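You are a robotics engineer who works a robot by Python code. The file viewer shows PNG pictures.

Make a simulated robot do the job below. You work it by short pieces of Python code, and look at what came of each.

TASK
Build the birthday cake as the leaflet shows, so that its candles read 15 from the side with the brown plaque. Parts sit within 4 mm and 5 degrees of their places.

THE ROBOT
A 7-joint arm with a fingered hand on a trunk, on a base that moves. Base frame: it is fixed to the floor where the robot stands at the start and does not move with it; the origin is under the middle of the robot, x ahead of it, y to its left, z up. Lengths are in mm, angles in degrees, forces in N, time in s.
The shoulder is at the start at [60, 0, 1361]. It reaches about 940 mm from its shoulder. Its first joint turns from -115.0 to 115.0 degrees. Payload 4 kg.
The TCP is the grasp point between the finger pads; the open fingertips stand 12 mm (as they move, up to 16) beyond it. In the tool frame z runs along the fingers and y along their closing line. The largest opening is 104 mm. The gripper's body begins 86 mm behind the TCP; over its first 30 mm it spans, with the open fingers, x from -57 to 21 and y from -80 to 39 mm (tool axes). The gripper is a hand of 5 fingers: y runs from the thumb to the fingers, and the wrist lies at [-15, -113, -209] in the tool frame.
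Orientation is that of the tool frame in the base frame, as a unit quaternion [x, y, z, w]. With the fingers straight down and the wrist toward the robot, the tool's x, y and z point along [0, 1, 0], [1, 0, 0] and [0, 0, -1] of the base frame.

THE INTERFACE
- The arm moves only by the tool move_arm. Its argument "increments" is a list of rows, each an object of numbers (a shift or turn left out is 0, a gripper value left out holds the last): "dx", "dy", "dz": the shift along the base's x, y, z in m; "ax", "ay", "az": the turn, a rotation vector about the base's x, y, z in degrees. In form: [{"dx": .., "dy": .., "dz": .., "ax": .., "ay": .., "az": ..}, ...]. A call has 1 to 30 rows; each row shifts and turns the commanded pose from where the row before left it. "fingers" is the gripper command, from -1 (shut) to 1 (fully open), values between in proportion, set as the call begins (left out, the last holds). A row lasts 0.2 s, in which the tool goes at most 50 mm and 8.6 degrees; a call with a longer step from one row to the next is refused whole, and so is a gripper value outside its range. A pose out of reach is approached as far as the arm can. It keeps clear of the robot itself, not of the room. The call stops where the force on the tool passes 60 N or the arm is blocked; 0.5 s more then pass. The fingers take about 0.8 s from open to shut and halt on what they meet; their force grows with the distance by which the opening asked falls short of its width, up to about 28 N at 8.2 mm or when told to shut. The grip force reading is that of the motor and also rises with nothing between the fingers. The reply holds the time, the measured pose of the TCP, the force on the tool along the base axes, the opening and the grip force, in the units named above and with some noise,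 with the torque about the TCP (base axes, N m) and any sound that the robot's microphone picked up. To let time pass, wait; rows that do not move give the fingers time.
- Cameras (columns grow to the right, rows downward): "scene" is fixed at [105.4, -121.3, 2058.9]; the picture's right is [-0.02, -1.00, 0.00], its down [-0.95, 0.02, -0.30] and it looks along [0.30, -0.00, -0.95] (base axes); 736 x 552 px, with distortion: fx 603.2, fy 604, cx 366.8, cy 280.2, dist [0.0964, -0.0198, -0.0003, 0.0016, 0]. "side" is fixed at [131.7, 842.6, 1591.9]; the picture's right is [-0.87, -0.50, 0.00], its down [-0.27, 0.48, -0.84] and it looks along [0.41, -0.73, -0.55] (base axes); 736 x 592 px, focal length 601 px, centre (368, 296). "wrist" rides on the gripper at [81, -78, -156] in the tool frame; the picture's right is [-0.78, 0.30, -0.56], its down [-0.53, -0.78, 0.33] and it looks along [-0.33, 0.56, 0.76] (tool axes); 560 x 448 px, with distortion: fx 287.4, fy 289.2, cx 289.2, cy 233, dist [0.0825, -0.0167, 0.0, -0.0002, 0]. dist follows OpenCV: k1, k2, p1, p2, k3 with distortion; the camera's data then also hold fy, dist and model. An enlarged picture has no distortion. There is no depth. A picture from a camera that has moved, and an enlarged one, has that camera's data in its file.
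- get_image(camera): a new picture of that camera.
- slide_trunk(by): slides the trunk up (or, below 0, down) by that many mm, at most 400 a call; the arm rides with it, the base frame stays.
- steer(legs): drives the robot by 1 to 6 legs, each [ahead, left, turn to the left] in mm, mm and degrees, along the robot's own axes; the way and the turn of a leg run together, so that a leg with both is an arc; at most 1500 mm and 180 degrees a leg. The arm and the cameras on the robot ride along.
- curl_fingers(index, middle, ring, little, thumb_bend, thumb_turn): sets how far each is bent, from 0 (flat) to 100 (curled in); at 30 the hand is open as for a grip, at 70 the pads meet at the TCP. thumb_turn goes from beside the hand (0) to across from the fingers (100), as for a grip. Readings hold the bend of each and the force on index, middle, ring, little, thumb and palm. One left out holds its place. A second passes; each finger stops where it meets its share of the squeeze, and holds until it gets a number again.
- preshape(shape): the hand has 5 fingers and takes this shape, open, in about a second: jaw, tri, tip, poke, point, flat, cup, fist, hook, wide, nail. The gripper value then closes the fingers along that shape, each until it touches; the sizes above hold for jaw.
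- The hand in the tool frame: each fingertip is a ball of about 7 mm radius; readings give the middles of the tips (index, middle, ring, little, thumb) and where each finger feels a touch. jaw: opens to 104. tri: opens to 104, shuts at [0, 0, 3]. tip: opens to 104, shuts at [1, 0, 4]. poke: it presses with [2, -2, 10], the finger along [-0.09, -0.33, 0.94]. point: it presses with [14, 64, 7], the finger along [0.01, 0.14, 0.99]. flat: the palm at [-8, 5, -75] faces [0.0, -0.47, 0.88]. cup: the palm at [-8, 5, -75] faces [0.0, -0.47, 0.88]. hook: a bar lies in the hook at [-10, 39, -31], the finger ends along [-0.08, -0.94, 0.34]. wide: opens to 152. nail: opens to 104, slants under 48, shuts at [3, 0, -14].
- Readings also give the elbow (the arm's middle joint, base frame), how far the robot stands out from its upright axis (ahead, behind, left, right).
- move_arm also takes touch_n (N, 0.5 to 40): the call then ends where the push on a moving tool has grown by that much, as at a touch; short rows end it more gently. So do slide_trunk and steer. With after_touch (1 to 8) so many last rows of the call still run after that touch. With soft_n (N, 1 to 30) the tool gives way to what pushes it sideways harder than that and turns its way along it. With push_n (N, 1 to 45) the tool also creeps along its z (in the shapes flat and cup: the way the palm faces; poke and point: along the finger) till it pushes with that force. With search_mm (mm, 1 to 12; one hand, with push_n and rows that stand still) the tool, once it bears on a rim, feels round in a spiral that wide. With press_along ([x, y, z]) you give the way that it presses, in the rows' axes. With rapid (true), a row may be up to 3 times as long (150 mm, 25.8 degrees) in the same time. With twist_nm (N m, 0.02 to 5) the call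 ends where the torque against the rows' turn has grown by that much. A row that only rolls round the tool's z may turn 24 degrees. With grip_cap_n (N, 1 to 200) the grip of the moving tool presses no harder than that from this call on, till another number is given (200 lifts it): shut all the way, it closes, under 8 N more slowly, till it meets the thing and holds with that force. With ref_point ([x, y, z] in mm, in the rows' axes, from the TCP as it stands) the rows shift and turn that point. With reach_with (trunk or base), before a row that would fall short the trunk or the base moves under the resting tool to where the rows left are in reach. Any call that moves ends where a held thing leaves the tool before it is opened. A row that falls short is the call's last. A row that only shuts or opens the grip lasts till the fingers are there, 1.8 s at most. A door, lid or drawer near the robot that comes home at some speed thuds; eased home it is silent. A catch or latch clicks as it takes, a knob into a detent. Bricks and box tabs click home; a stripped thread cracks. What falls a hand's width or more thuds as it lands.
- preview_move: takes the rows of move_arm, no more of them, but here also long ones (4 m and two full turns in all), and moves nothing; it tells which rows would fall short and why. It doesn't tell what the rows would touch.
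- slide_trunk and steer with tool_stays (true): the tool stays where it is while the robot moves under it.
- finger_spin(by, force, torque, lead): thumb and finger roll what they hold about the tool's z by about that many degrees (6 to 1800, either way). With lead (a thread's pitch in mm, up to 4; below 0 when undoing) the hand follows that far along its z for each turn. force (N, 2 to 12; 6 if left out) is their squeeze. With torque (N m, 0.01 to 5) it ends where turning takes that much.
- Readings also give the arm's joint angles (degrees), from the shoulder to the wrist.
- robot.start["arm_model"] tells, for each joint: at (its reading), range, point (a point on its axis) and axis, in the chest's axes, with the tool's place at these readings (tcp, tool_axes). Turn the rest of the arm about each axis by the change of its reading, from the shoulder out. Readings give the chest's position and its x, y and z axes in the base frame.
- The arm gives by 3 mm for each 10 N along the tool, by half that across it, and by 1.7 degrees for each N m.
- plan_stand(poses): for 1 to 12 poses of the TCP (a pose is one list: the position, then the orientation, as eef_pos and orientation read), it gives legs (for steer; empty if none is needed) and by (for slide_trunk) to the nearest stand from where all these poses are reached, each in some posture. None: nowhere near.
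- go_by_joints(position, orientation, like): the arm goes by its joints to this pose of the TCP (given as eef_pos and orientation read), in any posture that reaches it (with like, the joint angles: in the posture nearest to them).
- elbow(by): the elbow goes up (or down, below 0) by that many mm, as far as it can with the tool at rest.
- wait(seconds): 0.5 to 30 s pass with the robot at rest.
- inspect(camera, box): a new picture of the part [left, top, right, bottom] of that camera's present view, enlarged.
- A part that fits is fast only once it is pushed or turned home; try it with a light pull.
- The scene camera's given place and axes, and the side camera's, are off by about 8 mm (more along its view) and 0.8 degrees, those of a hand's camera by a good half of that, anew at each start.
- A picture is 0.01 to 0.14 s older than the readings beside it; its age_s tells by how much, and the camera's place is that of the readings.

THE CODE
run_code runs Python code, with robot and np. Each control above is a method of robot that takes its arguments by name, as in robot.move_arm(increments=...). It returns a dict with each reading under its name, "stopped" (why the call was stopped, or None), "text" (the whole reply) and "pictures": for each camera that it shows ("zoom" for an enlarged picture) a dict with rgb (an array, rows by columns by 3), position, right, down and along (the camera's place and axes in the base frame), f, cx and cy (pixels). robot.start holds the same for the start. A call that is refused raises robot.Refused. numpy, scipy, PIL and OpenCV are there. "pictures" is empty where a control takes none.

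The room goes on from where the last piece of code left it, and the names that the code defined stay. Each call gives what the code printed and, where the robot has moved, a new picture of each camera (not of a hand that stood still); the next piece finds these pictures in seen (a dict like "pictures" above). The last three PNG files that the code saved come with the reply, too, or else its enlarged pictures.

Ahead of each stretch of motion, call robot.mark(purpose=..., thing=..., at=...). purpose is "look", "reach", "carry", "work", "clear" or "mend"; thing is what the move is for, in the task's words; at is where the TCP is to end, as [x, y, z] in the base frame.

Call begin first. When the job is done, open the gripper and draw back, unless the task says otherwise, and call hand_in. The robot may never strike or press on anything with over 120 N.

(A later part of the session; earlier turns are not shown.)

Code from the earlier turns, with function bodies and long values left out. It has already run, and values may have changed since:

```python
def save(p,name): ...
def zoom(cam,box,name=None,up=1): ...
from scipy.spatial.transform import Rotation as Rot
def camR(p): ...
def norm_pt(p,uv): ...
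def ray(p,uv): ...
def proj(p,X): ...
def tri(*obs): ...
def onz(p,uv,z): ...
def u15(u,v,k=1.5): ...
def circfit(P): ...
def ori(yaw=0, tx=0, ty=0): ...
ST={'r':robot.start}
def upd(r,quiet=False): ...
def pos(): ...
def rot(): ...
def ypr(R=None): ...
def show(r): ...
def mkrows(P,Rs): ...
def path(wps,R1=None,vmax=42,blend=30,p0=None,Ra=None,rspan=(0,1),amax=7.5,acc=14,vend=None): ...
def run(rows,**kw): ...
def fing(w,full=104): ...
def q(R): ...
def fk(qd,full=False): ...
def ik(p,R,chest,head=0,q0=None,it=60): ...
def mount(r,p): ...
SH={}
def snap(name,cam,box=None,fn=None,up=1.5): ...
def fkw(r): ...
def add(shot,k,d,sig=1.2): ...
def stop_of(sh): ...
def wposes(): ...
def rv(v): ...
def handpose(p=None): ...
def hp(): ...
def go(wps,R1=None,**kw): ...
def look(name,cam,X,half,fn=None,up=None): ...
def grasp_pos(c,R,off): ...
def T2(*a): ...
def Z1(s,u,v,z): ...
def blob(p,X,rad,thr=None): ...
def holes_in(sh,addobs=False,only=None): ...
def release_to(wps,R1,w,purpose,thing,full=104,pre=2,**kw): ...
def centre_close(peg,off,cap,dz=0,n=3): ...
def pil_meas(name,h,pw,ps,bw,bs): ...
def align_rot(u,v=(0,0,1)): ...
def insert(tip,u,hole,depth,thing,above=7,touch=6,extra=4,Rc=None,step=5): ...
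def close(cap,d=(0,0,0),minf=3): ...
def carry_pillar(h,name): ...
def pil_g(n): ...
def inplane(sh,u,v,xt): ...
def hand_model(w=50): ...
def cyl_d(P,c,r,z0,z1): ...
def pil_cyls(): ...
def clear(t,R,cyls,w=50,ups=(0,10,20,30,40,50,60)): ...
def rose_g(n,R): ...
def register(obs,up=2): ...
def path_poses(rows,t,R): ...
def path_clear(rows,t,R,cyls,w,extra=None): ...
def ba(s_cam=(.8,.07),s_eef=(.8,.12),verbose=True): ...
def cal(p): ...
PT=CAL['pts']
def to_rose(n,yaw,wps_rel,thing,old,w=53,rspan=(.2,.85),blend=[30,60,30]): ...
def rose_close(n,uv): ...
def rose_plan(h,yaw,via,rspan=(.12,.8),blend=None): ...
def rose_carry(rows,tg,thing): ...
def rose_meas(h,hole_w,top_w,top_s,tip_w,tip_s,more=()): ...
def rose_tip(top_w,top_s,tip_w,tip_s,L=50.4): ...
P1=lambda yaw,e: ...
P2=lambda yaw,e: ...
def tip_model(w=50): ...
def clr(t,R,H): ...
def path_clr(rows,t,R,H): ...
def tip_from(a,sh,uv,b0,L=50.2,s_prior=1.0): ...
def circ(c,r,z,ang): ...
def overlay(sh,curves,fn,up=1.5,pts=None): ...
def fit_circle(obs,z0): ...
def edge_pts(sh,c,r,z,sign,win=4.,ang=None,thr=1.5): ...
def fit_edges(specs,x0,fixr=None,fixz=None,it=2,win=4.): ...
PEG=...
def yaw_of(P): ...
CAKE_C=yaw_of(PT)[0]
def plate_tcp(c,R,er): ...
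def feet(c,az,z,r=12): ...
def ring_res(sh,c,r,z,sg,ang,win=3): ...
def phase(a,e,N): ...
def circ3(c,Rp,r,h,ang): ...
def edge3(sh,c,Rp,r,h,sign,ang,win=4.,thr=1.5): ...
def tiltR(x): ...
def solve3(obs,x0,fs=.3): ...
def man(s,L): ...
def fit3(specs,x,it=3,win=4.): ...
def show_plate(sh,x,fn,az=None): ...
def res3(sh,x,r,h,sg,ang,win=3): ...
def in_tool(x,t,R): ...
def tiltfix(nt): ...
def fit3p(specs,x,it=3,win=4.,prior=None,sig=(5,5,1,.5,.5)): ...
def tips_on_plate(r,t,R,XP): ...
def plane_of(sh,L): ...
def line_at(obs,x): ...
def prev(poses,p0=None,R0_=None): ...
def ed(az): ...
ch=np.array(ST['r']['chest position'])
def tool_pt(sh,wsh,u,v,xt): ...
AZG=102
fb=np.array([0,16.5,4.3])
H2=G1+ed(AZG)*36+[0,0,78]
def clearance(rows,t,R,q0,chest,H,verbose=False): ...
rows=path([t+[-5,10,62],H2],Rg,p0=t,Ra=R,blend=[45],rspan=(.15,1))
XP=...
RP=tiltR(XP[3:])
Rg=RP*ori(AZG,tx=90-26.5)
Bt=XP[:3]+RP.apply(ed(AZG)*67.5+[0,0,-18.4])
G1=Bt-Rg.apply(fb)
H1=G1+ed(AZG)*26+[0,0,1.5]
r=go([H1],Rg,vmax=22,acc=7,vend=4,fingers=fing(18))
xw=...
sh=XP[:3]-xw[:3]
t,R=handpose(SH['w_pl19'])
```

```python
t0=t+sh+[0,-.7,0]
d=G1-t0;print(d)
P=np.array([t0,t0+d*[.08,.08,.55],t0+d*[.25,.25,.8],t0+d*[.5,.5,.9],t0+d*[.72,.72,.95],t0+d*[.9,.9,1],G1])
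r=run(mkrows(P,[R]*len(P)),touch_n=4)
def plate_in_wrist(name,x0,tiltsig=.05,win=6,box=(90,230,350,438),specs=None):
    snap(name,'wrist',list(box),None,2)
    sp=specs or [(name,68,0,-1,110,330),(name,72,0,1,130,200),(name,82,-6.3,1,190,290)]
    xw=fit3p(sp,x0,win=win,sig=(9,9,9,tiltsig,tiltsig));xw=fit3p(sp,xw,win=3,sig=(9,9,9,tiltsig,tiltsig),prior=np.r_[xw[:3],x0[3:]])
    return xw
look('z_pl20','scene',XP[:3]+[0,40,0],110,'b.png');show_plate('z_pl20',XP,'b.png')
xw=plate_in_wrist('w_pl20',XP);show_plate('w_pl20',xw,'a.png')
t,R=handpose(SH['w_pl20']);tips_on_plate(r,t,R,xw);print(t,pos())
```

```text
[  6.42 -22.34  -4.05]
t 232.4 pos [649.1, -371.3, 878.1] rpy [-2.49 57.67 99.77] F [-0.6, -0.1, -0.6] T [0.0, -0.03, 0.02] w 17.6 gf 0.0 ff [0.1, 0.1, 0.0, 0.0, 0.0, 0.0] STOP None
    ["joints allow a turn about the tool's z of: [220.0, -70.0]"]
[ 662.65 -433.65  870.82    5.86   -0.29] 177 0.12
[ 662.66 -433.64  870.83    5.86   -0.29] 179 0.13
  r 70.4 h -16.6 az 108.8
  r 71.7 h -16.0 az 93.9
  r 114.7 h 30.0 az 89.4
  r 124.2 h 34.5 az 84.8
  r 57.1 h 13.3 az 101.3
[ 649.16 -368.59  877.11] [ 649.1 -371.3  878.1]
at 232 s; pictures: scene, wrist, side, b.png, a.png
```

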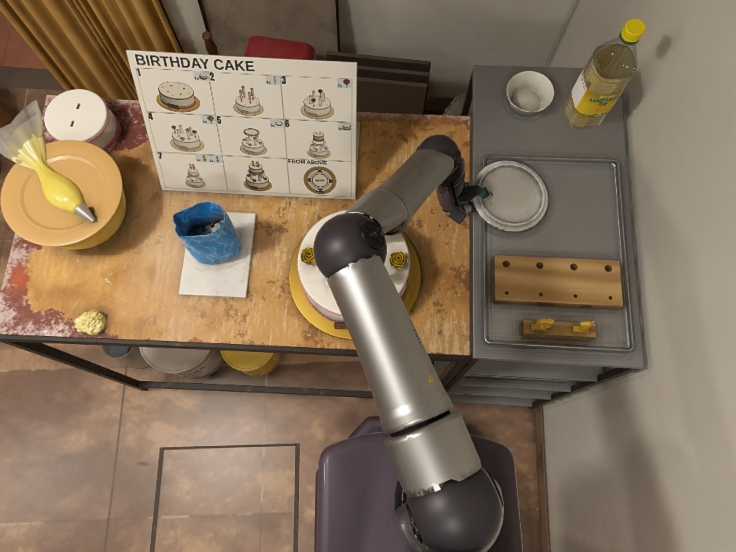

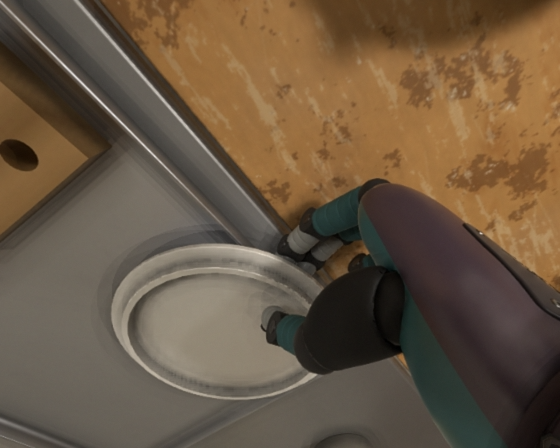

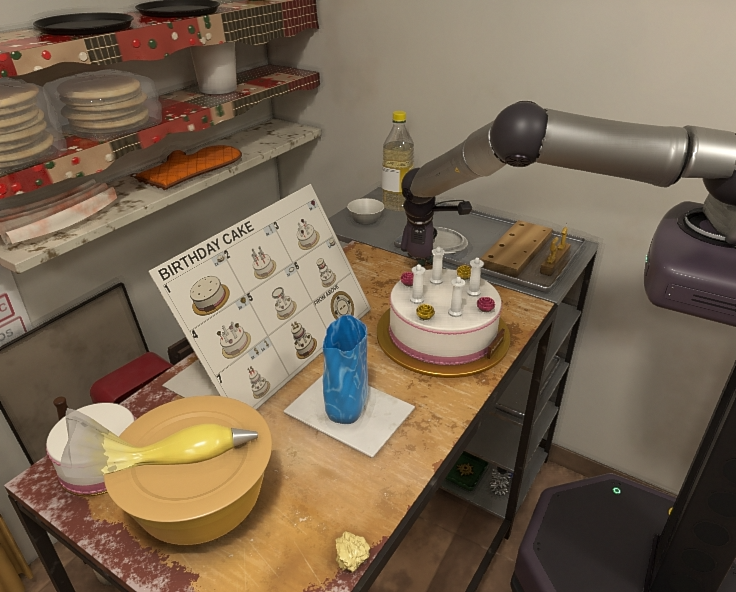

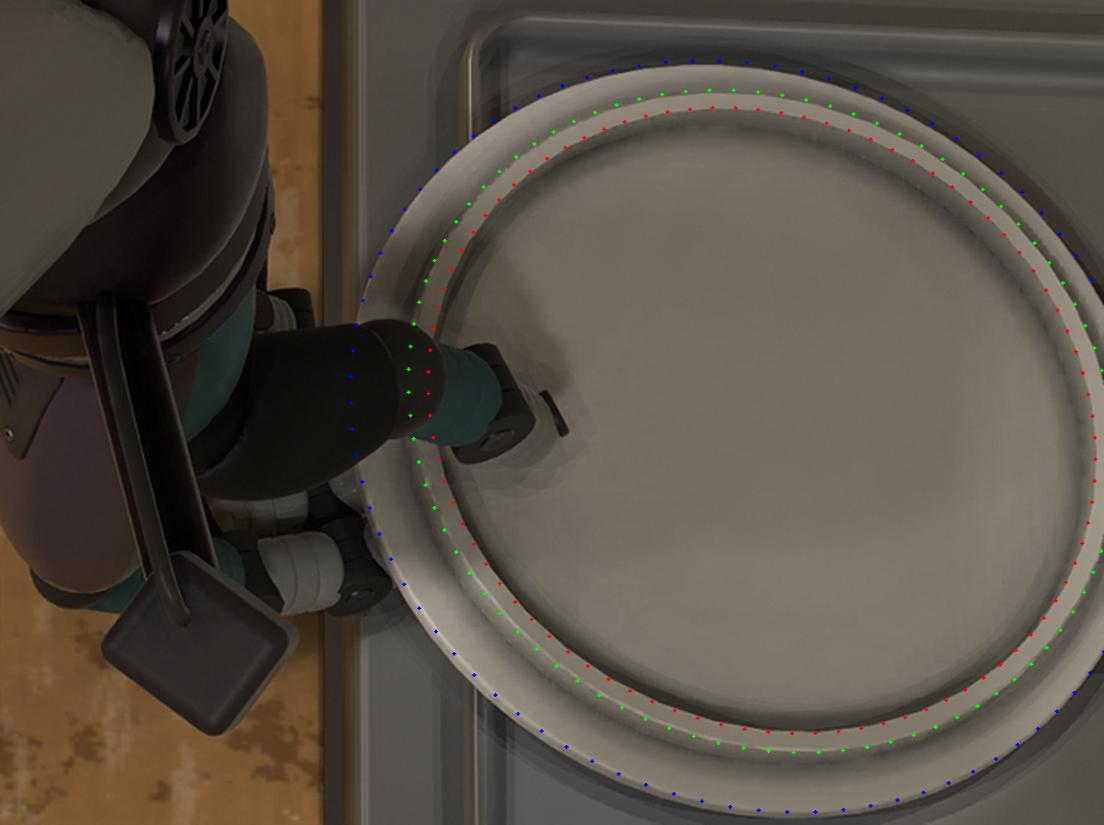

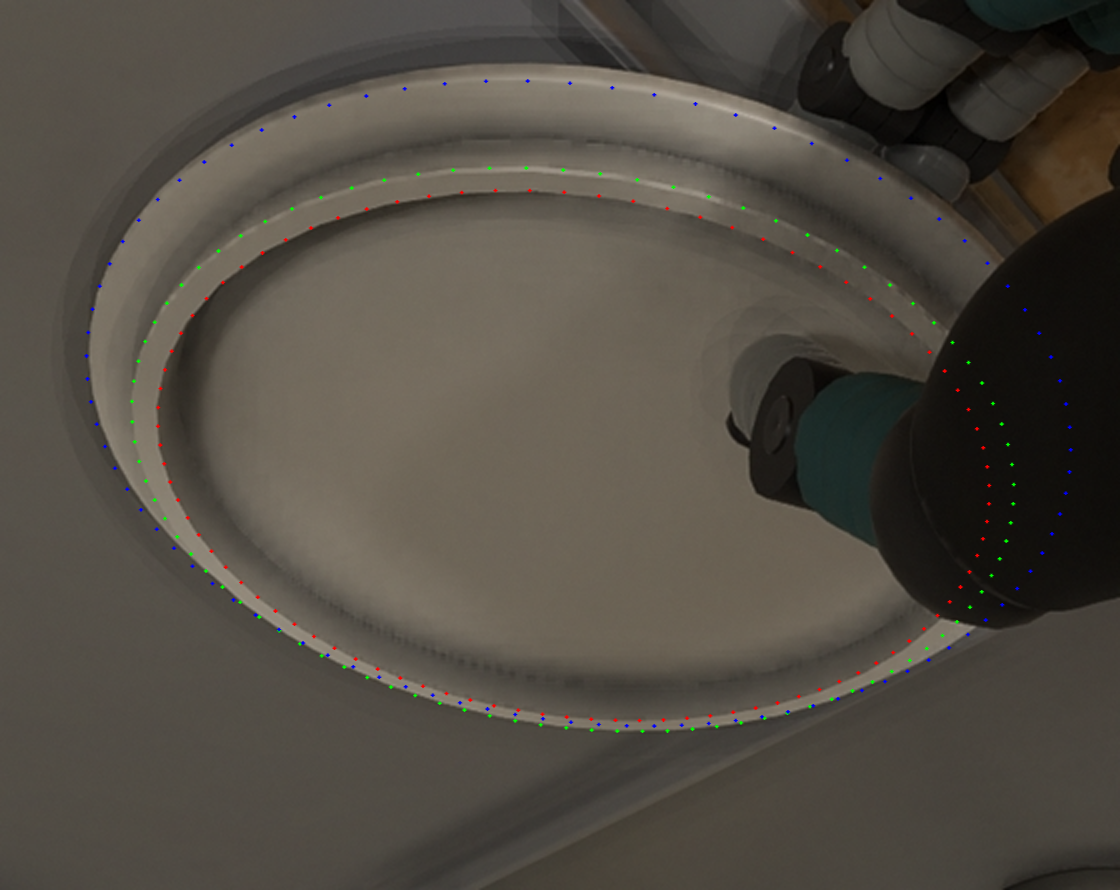

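```python
d=-ed(AZG)*5+[0,0,-1.4]
r=run([dict(dx=d[0]/2000,dy=d[1]/2000,dz=d[2]/2000)]*2)
r=run([{}]*5,fingers=-1,grip_cap_n=24);print(r['fingertips'])
t,R=hp()
look('z_pl21','scene',XP[:3]+[0,40,0],110,'b.png')
snap('w_pl21','wrist',[90,220,350,428],'a.png',2)
look('s_pl21','side',XP[:3],110,'c.png');
```

```text
t 233.4 pos [648.5, -375.7, 876.5] rpy [ -2.47  57.68 100.04] F [0.3, -0.5, 0.4] T [0.02, 0.02, -0.01] w 17.6 gf 0.0 ff [0.7, 0.0, 0.1, 0.1, 0.0, 0.1] STOP None
    ['touch: [[7.0, 15.4, 11.2], -, -, -, -]', "joints allow a turn about the tool's z of: [220.0, -70.0]"]
t 235.6 pos [649.6, -376.2, 877.0] rpy [-2.83 58.   99.59] F [-0.4, -0.6, 0.8] T [-0.13, -0.13, -0.01] w 0.0 gf 23.7 ff [14.3, 11.8, 0.0, 0.0, 27.1, 0.1] STOP None
    ['mean force: [0.0, -0.02, 0.25]', 'touch: [[12.6, 1.2, 1.8], [-6.2, 4.0, 2.6], -, -, [1.0, -2.3, 3.8]]', "joints allow a turn about the tool's z of: [220.0, -70.0]"]
[[12.5, 5.6, 4.2], [-4.7, 7.6, 4.0], [-25.1, -6.5, -64.1], [-37.0, -5.6, -69.1], [0.8, -6.1, 1.8]]
   hand by camera [ 649.46 -374.75  875.53] [-2.73 57.98 99.69] minus eef [-0.14  1.45 -1.47]
at 236 s; pictures: scene, wrist, side, b.png, a.png, c.png
```

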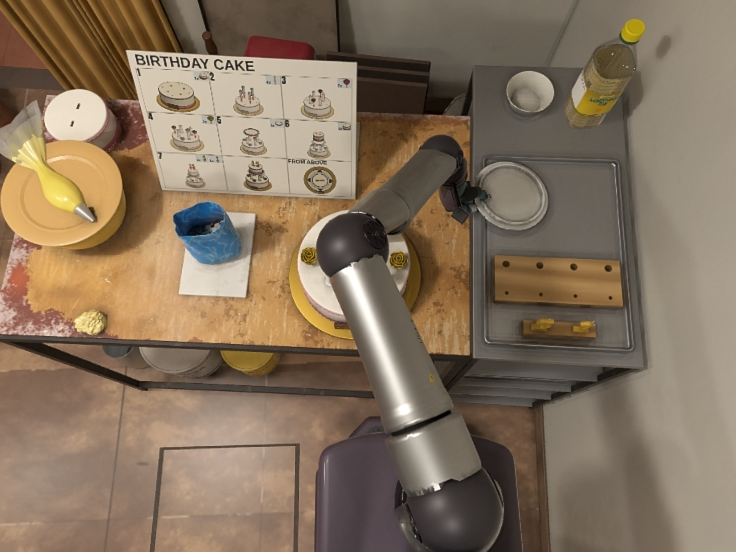

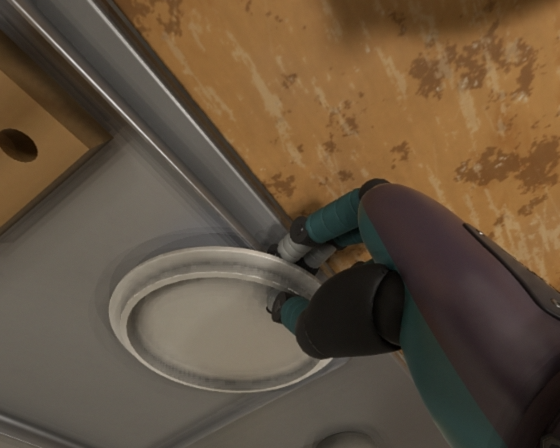

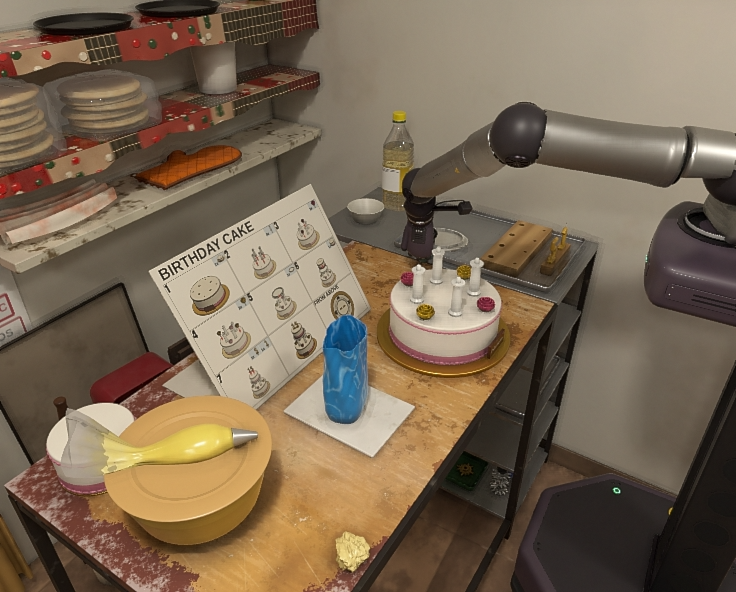

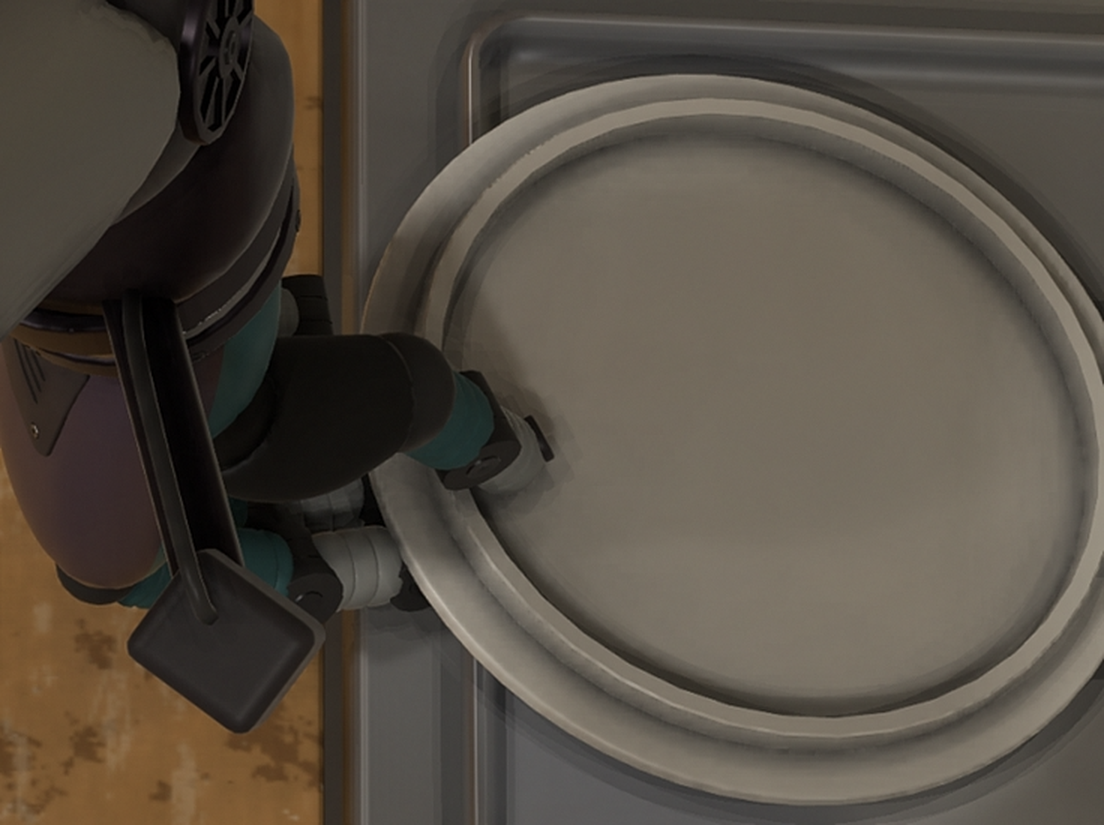

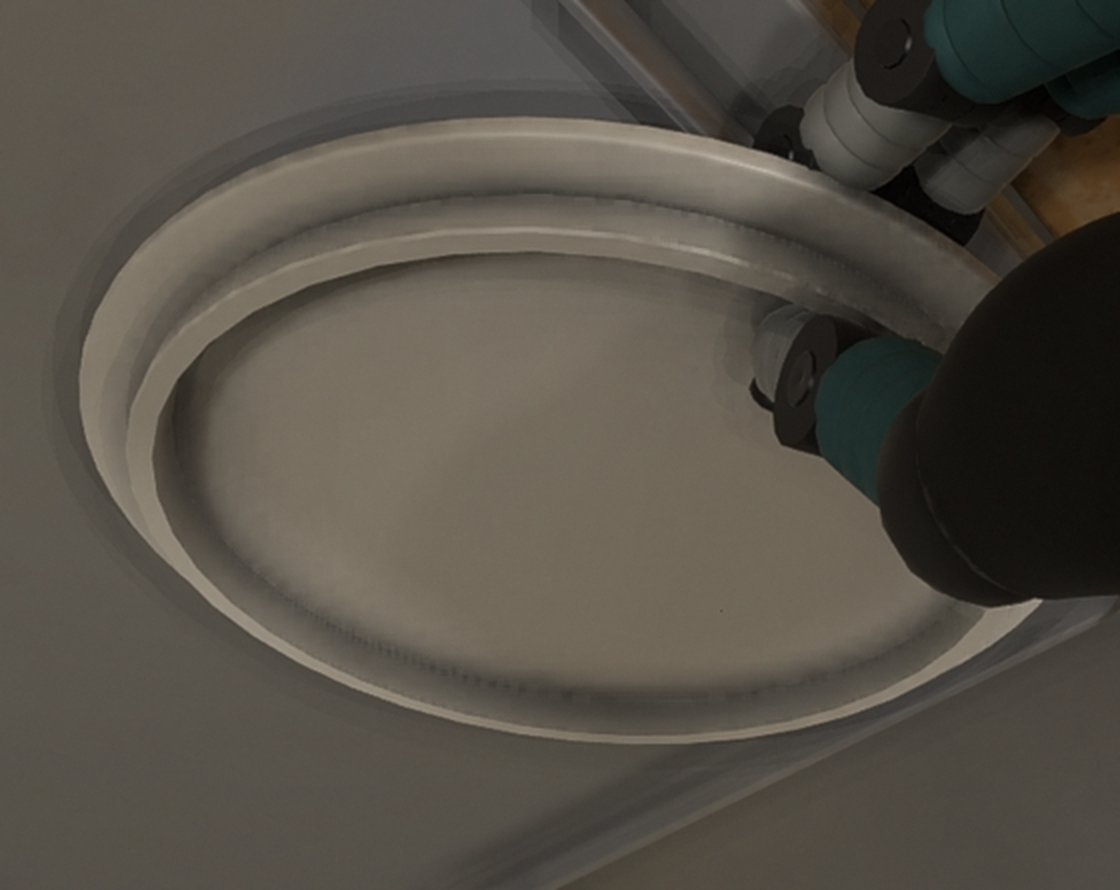

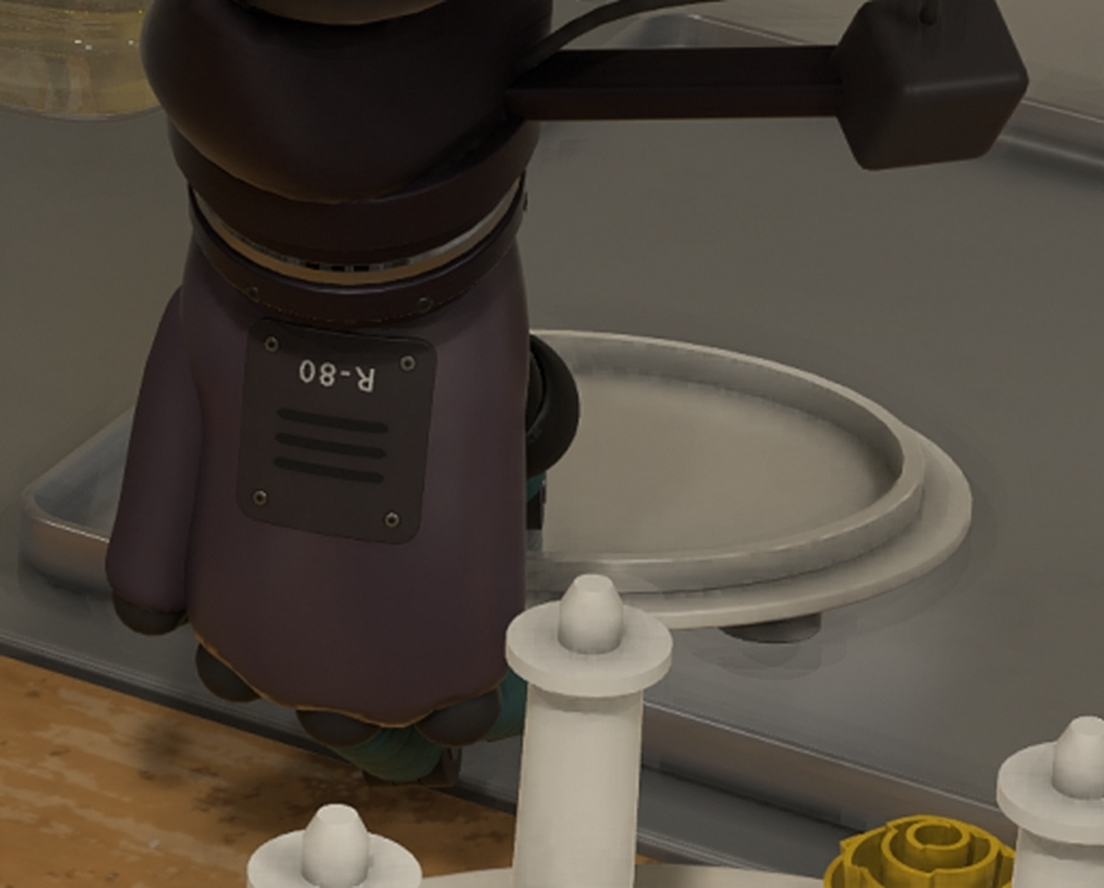

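```python
robot.mark(purpose='carry',thing='plate',at=[506.,-42.,1020.])
t,R=handpose()
R2=ori(102,tx=88)
rows=path([t-ed(102)*3+[0,0,55]],R2,p0=t,Ra=R,vmax=9,acc=4,amax=4.5)
print(len(rows),clearance(rows,t,R,r['joint angles'],ch,hand_model(5)))
r=run(rows);print(r['fingertips'],r['elbow'],r['joint angles'])
t,R=hp()
look('z_pl22','scene',t+[10,-50,0],120,'b.png')
snap('w_pl22','wrist',[70,170,370,410],'a.png',2)
look('s_pl22','side',t+[10,-50,0],120,'c.png');
```

```text
9 ({'FL': 38, 'FR': 6, 'NL': 52, 'NR': 48, 'roseN': 120, 'roseF': 61, 'roseL': 119, 'roseR': 53, 'bag': 220, 'table': 15}, array([ -37.,   98.,  -68.,   64., -150.,  -44.,   85.]), array([ 340.,  -22., 1192.]))
t 237.9 pos [651.7, -378.5, 929.4] rpy [  0.02  87.64 101.79] F [-0.4, 0.5, -1.5] T [0.08, -0.02, 0.0] w 0.2 gf 24.2 ff [11.8, 11.0, 0.0, 0.0, 22.9, 0.0] STOP None
    ['touch: [[11.4, 2.0, 2.9], [-9.4, 3.2, 2.4], -, -, [2.0, -3.3, 0.2]]', "joints allow a turn about the tool's z of: [40.0, -50.0]"]
[[10.8, 6.5, 3.6], [-10.9, 7.0, 2.7], [-24.2, -3.3, -66.2], [-37.0, -5.6, -69.1], [0.8, -6.1, 1.8]] [329.2, -21.3, 1172.5] [-37.6, 102.2, -73.9, 63.1, -140.0, -47.2, 80.4]
   hand by camera [ 651.79 -377.29  930.7 ] [  1.55  87.57 103.3 ] minus eef [0.09 1.21 1.3 ]
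at 238 s; pictures: scene, wrist, side, b.png, a.png, c.png
```

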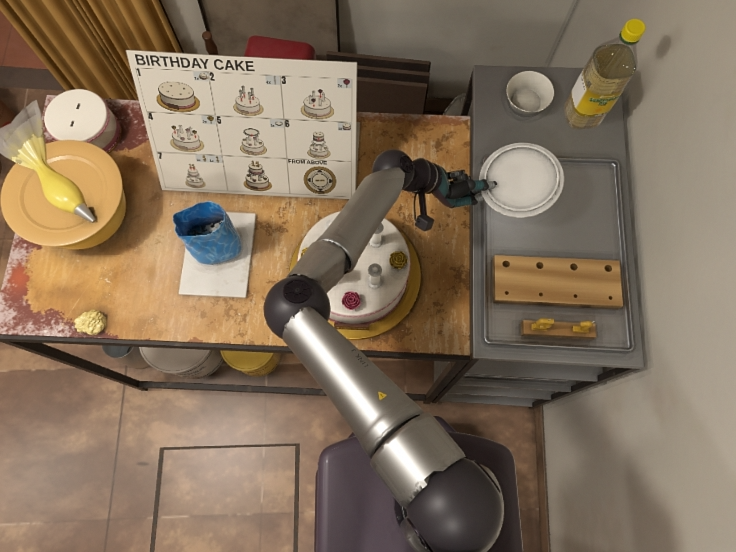

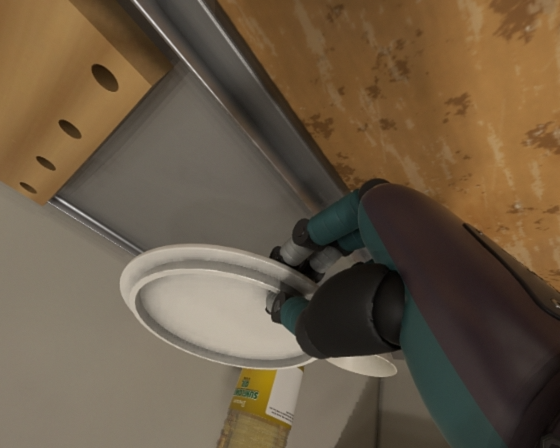

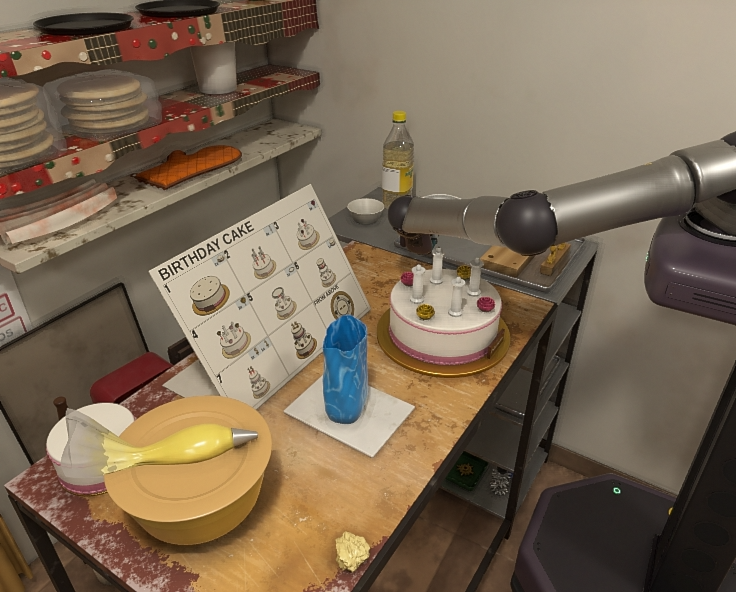

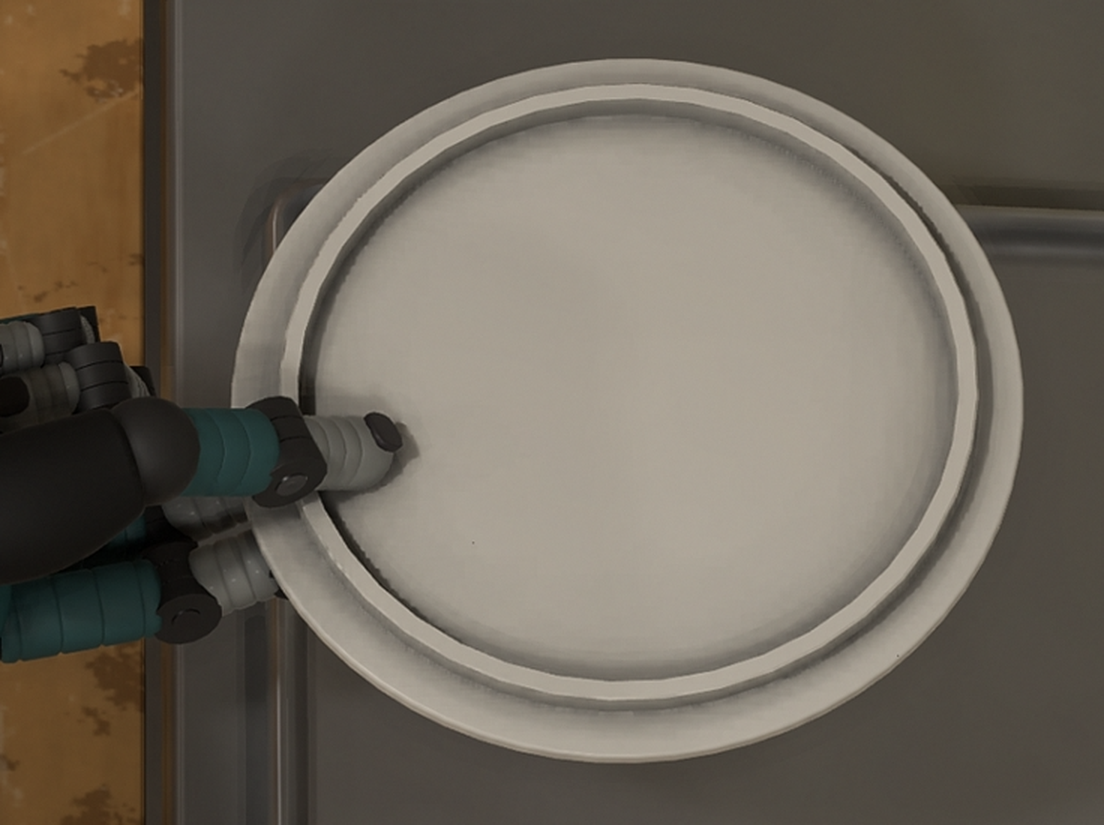

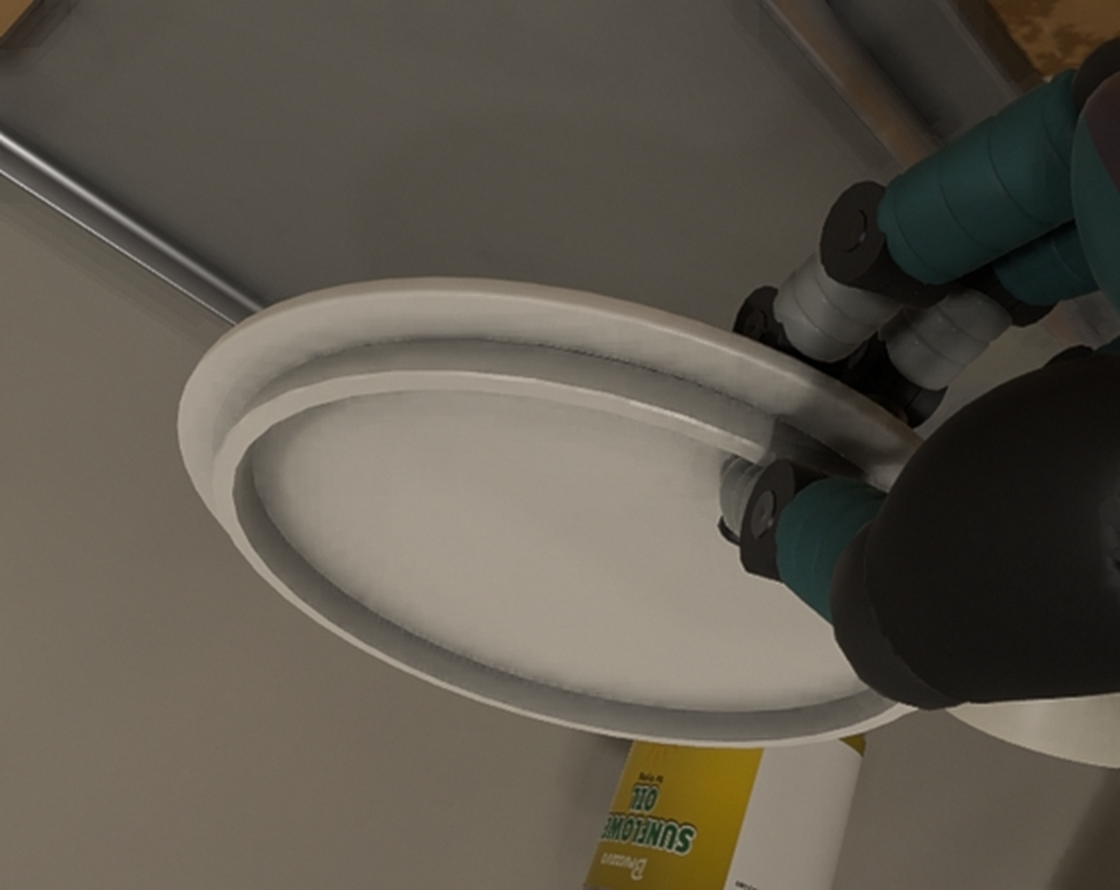

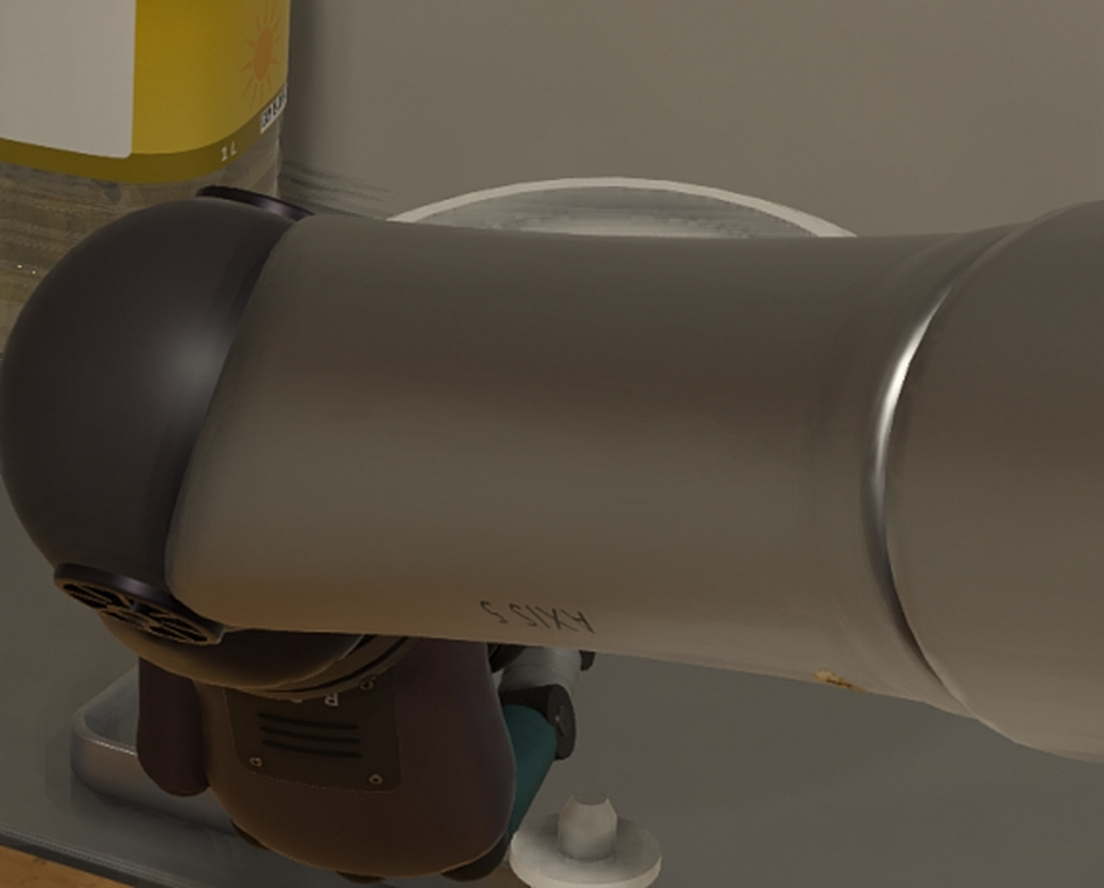

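```python
x,n,e=solve3([('z_pl22',man('z_pl22',[(300,380),(640,98),(958,390),(640,680),(400,188),(860,175),(880,580),(390,585)]),68,0),
              ('w_pl22',man('w_pl22',[(233,490),(430,389),(650,420),(330,618),(730,736),(500,700)]),68,0)],[662,-436,945,-10,0],2)
print(x,e)
spZ=lambda k:[(k,68,0,-1,120,440),(k,72,0,1,240,330)]
XH=fit3p(spZ('z_pl22')+[('w_pl22',68,0,-1,120,330),('w_pl22',82,-10.3,1,130,190)],x,win=5,sig=(9,9,9,9,9))
xz=fit3p(spZ('z_pl22')+[('z_pl22',82,-6.3,1,-60,70)],XH,win=3,sig=(9,9,9,9,9))
xw=fit3p([('w_pl22',68,0,-1,120,330),('w_pl22',82,-10.3,1,130,190),('w_pl22',72,0,1,240,330)],XH,win=3,sig=(9,9,9,9,9))
print(phase(*res3('z_pl22',XH,68,0,-1,np.arange(120,440,.5),3),40))
show_plate('z_pl22',XH,'b.png');show_plate('w_pl22',XH,'a.png')
t,R=handpose(SH['w_pl22']);print(in_tool(XH,t,R),in_tool(xw,t,R));tips_on_plate(r,t,R,XH)
look('s_c1','side',CAKE_C+np.array([0,0,40]),110,'c.png');
```

```text
[ 660.64 -437.48  947.95  -10.03    0.2 ] 0.19
[ 660.14 -436.25  948.65   -9.95    0.15] 340 0.08
[ 661.03 -436.96  946.56   -9.78    0.45] 270 0.15
[ 660.03 -434.84  949.15   -9.76   -0.05] 180 0.01
(np.float64(0.086), np.float64(1.45), array([-0.11, -0.03, -0.16]), np.float64(0.024))
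(array([  3.85, -20.45,  58.61]), array([-0.04, -0.98, -0.21])) (array([  3.67, -20.88,  57.19]), array([-0.03, -0.98, -0.21]))
  r 59.8 h -15.0 az 107.7
  r 62.3 h -14.5 az 87.4
  r 128.6 h 10.5 az 89.2
  r 134.2 h 13.8 az 84.1
  r 58.6 h -2.0 az 98.5
at 238 s; pictures: b.png, a.png, c.png
```

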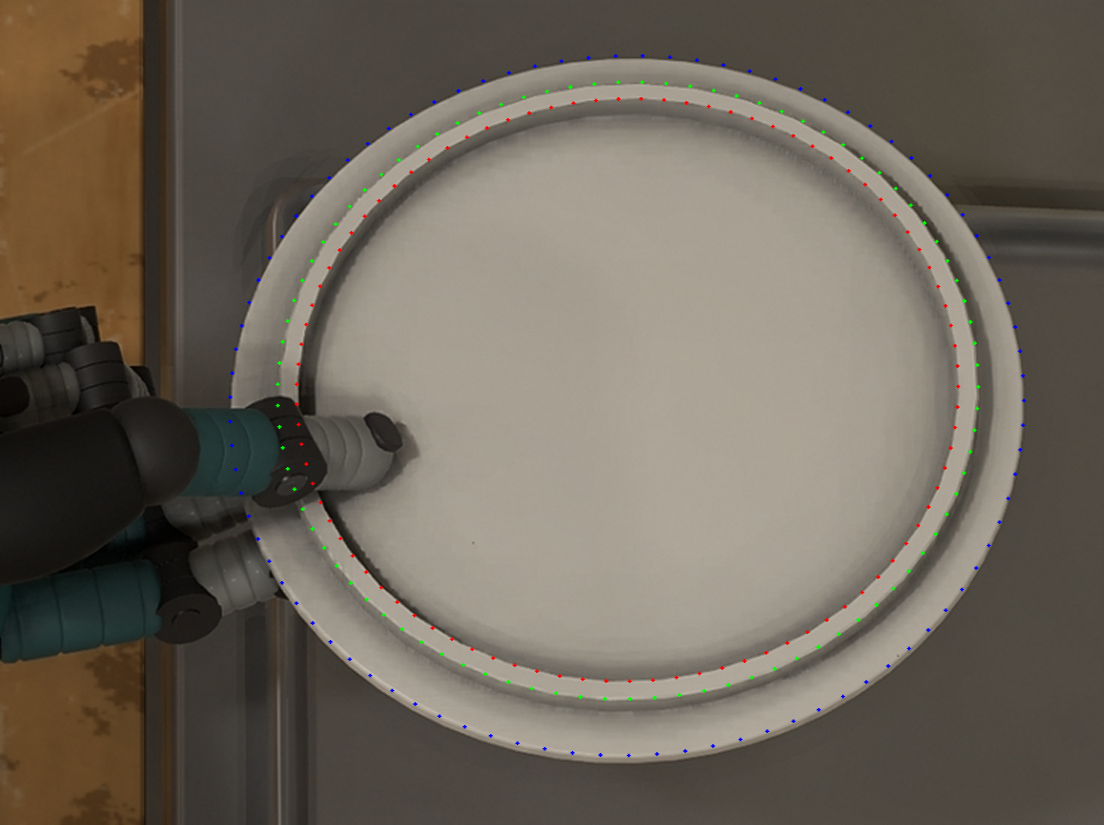

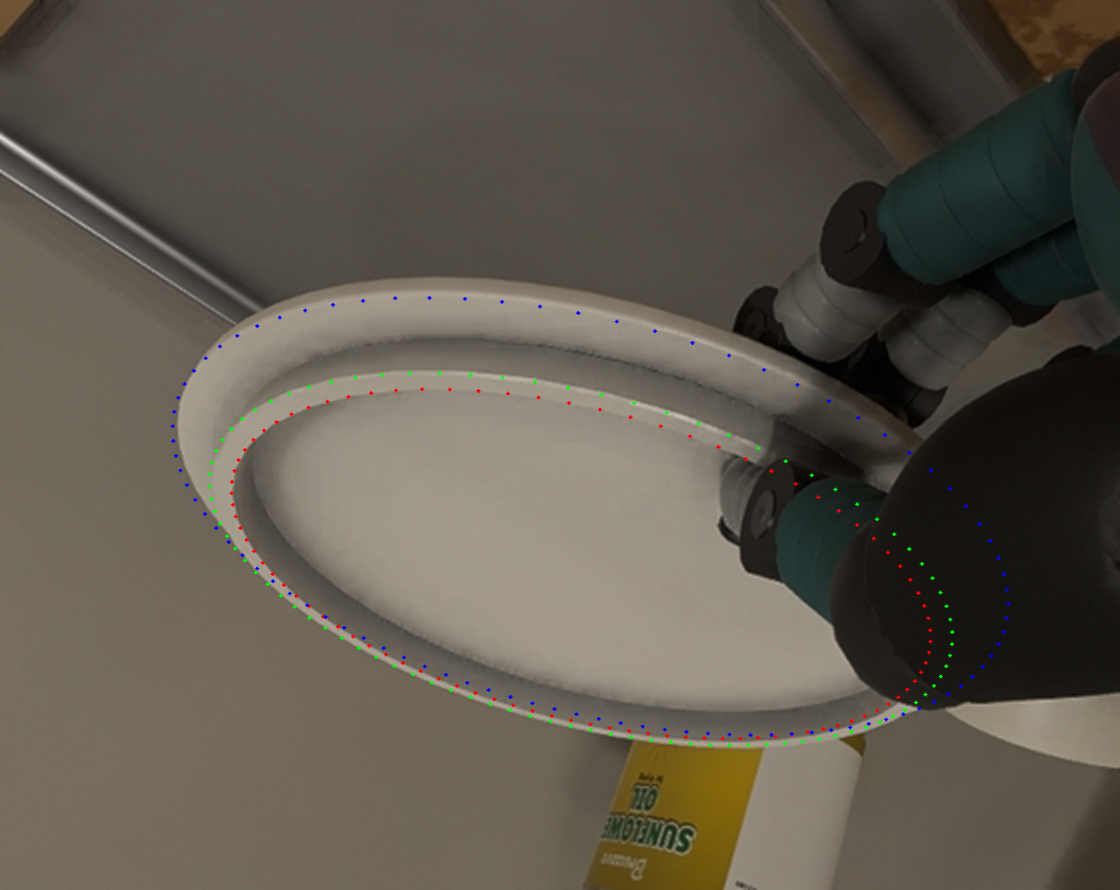

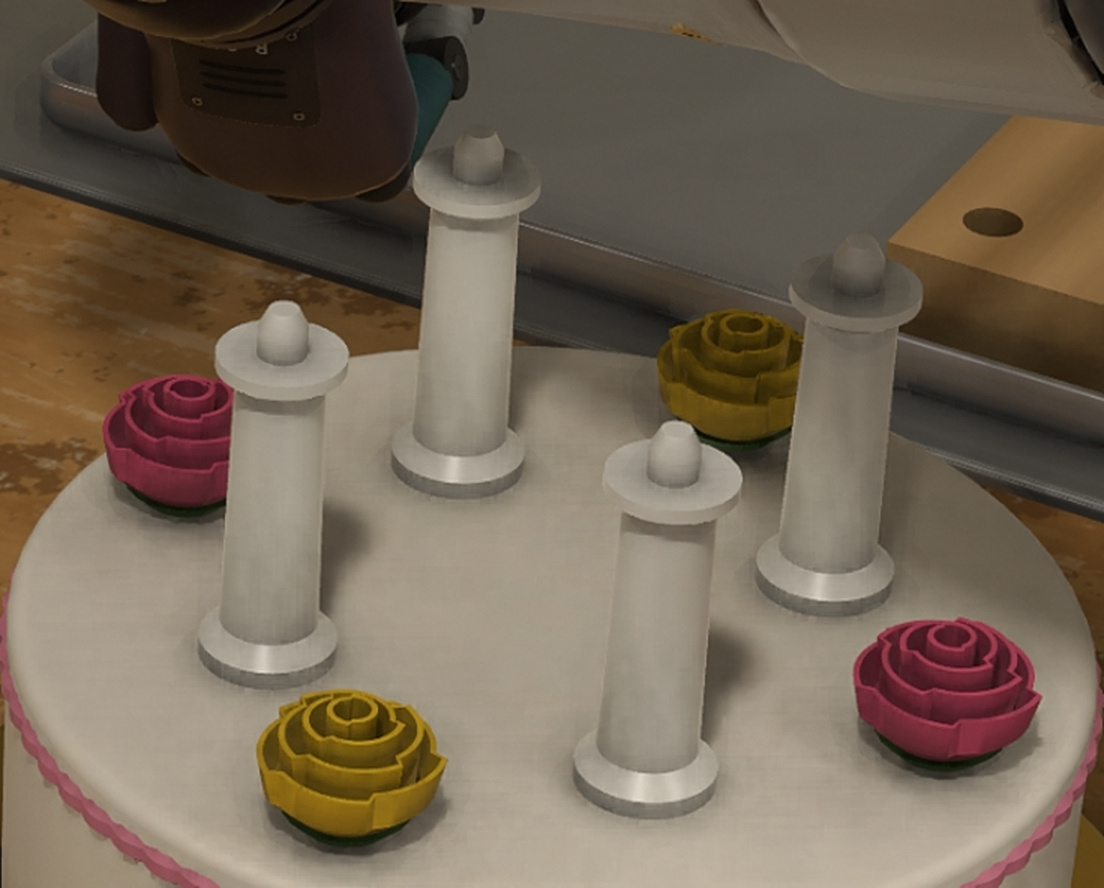

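```python
PC=np.array([493.85,-100.26]);PYAW=42.18
def plate_move(XH,feet_az,t,R,zc):
    """hand pose that brings the held plate level and square over the pegs, ring top at zc"""
    Q=Rot.from_euler('z',PYAW-feet_az,degrees=True)*tiltR(XH[3:]).inv()
    return np.r_[PC,zc]+Q.apply(t-XH[:3]),Q*R
Tt,Rt=plate_move(XH,64.45,t,R,1050);print(Tt,Rt.apply([0,0,1]))
rows=path([t+[-6,8,165],Tt+[5,-5,52],Tt],Rt,p0=t,Ra=R,blend=[85,40],vmax=32,acc=7,vend=5,rspan=(0.03,.85))
cl=clearance(rows,t,R,r['joint angles'],np.array(r['chest position']),hand_model(5));print(len(rows),cl)
pv=robot.preview_move(increments=rows)['text'];print(pv)
cl2=clearance(rows[3:4],t+[0,0,30],R,r['joint angles'],np.array(r['chest position']),hand_model(5));print(cl2)
print([round(x['dz']*1000) for x in rows])
```

```text
[ 509.34  -40.5  1042.48] [-0.17 -0.96 -0.21]
22 ({'FL': 10, 'FR': 9, 'NL': 32, 'NR': 45, 'roseN': 113, 'roseF': 65, 'roseL': 48, 'roseR': 59, 'bag': 85, 'table': 51}, array([ -65.,   88.,  -77.,   59., -138.,  -92.,  111.]), array([ 210.,   91., 1258.]))
every row is in reach
fingertips at the last pose, as now bent (base frame): [[496.0, -42.0, 1035.0], [517.0, -45.0, 1035.0], [543.0, 16.0, 1061.0], [555.0, 18.0, 1064.0], [506.0, -45.0, 1047.0]]
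({'FL': 74, 'FR': 54, 'NL': 85, 'NR': 85, 'roseN': 156, 'roseF': 112, 'roseL': 154, 'roseR': 104, 'bag': 232, 'table': 101}, array([ -39.,   96.,  -75.,   67., -141.,  -49.,   76.]), array([ 335.,   -9., 1207.]))
[5, 11, 18, 25, 31, 30, 25, 15, 5, 0, 0, 0, 0, 0, 0, 0, -2, -11, -15, -13, -8, -3]
at 238 s; pictures: scene, wrist, side
```

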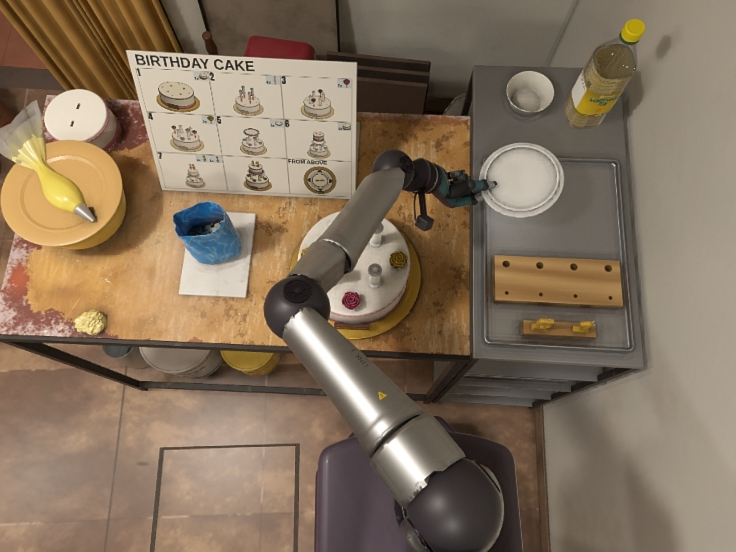

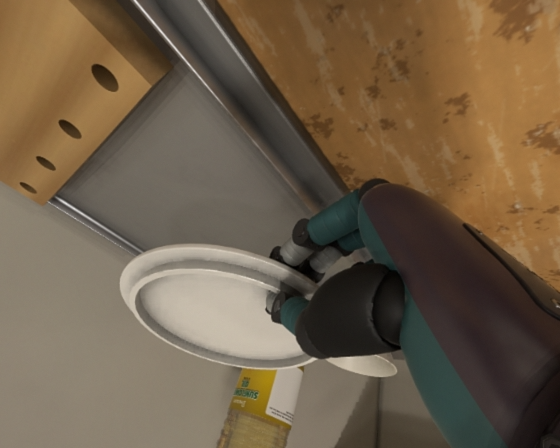

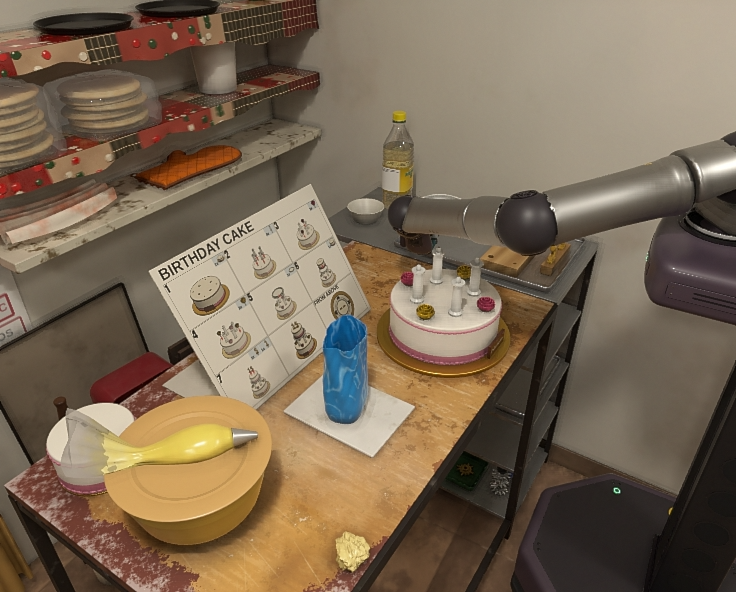

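```python
Tt,Rt=plate_move(XH,64.45,t,R,1056)
cH,nH=in_tool(XH,t,R)
rows=path([t+[-6,8,168],Tt+[5,-5,50],Tt],Rt,p0=t,Ra=R,blend=[85,40],vmax=32,acc=7,vend=5,rspan=(0.03,.85))
r=run(rows);print(r['fingertips'],r['elbow'],r['joint angles'])
t,R=hp()
look('z_pl23','scene',np.r_[PC,1050],125,'b.png')
snap('w_pl23','wrist',[70,170,370,410],'a.png',2)
look('s_pl23','side',np.r_[PC,1020],125,'c.png');
```

```text
t 242.6 pos [507.6, -41.7, 1048.4] rpy [-10.2   78.13  69.28] F [0.2, 0.4, -1.2] T [0.03, -0.03, 0.01] w 2.8 gf 23.5 ff [9.8, 12.0, 0.1, 0.0, 21.8, 0.0] STOP None
    ['touch: [[6.2, 2.9, 3.0], [-10.7, 3.4, 2.2], -, -, [-2.8, -1.8, 0.3]]', "joints allow a turn about the tool's z of: [60.0, -30.0]"]
[[6.0, 7.2, 4.3], [-10.9, 7.0, 2.7], [-24.2, -3.3, -66.2], [-37.0, -5.6, -69.1], [-2.6, -5.9, 2.2]] [207.6, 90.2, 1258.9] [-65.5, 88.0, -78.6, 58.7, -137.2, -93.6, 110.8]
   hand by camera [ 508.42  -41.09 1046.26] [-9.64 78.2  69.84] minus eef [ 0.82  0.61 -2.14]
at 243 s; pictures: scene, wrist, side, b.png, a.png, c.png
```

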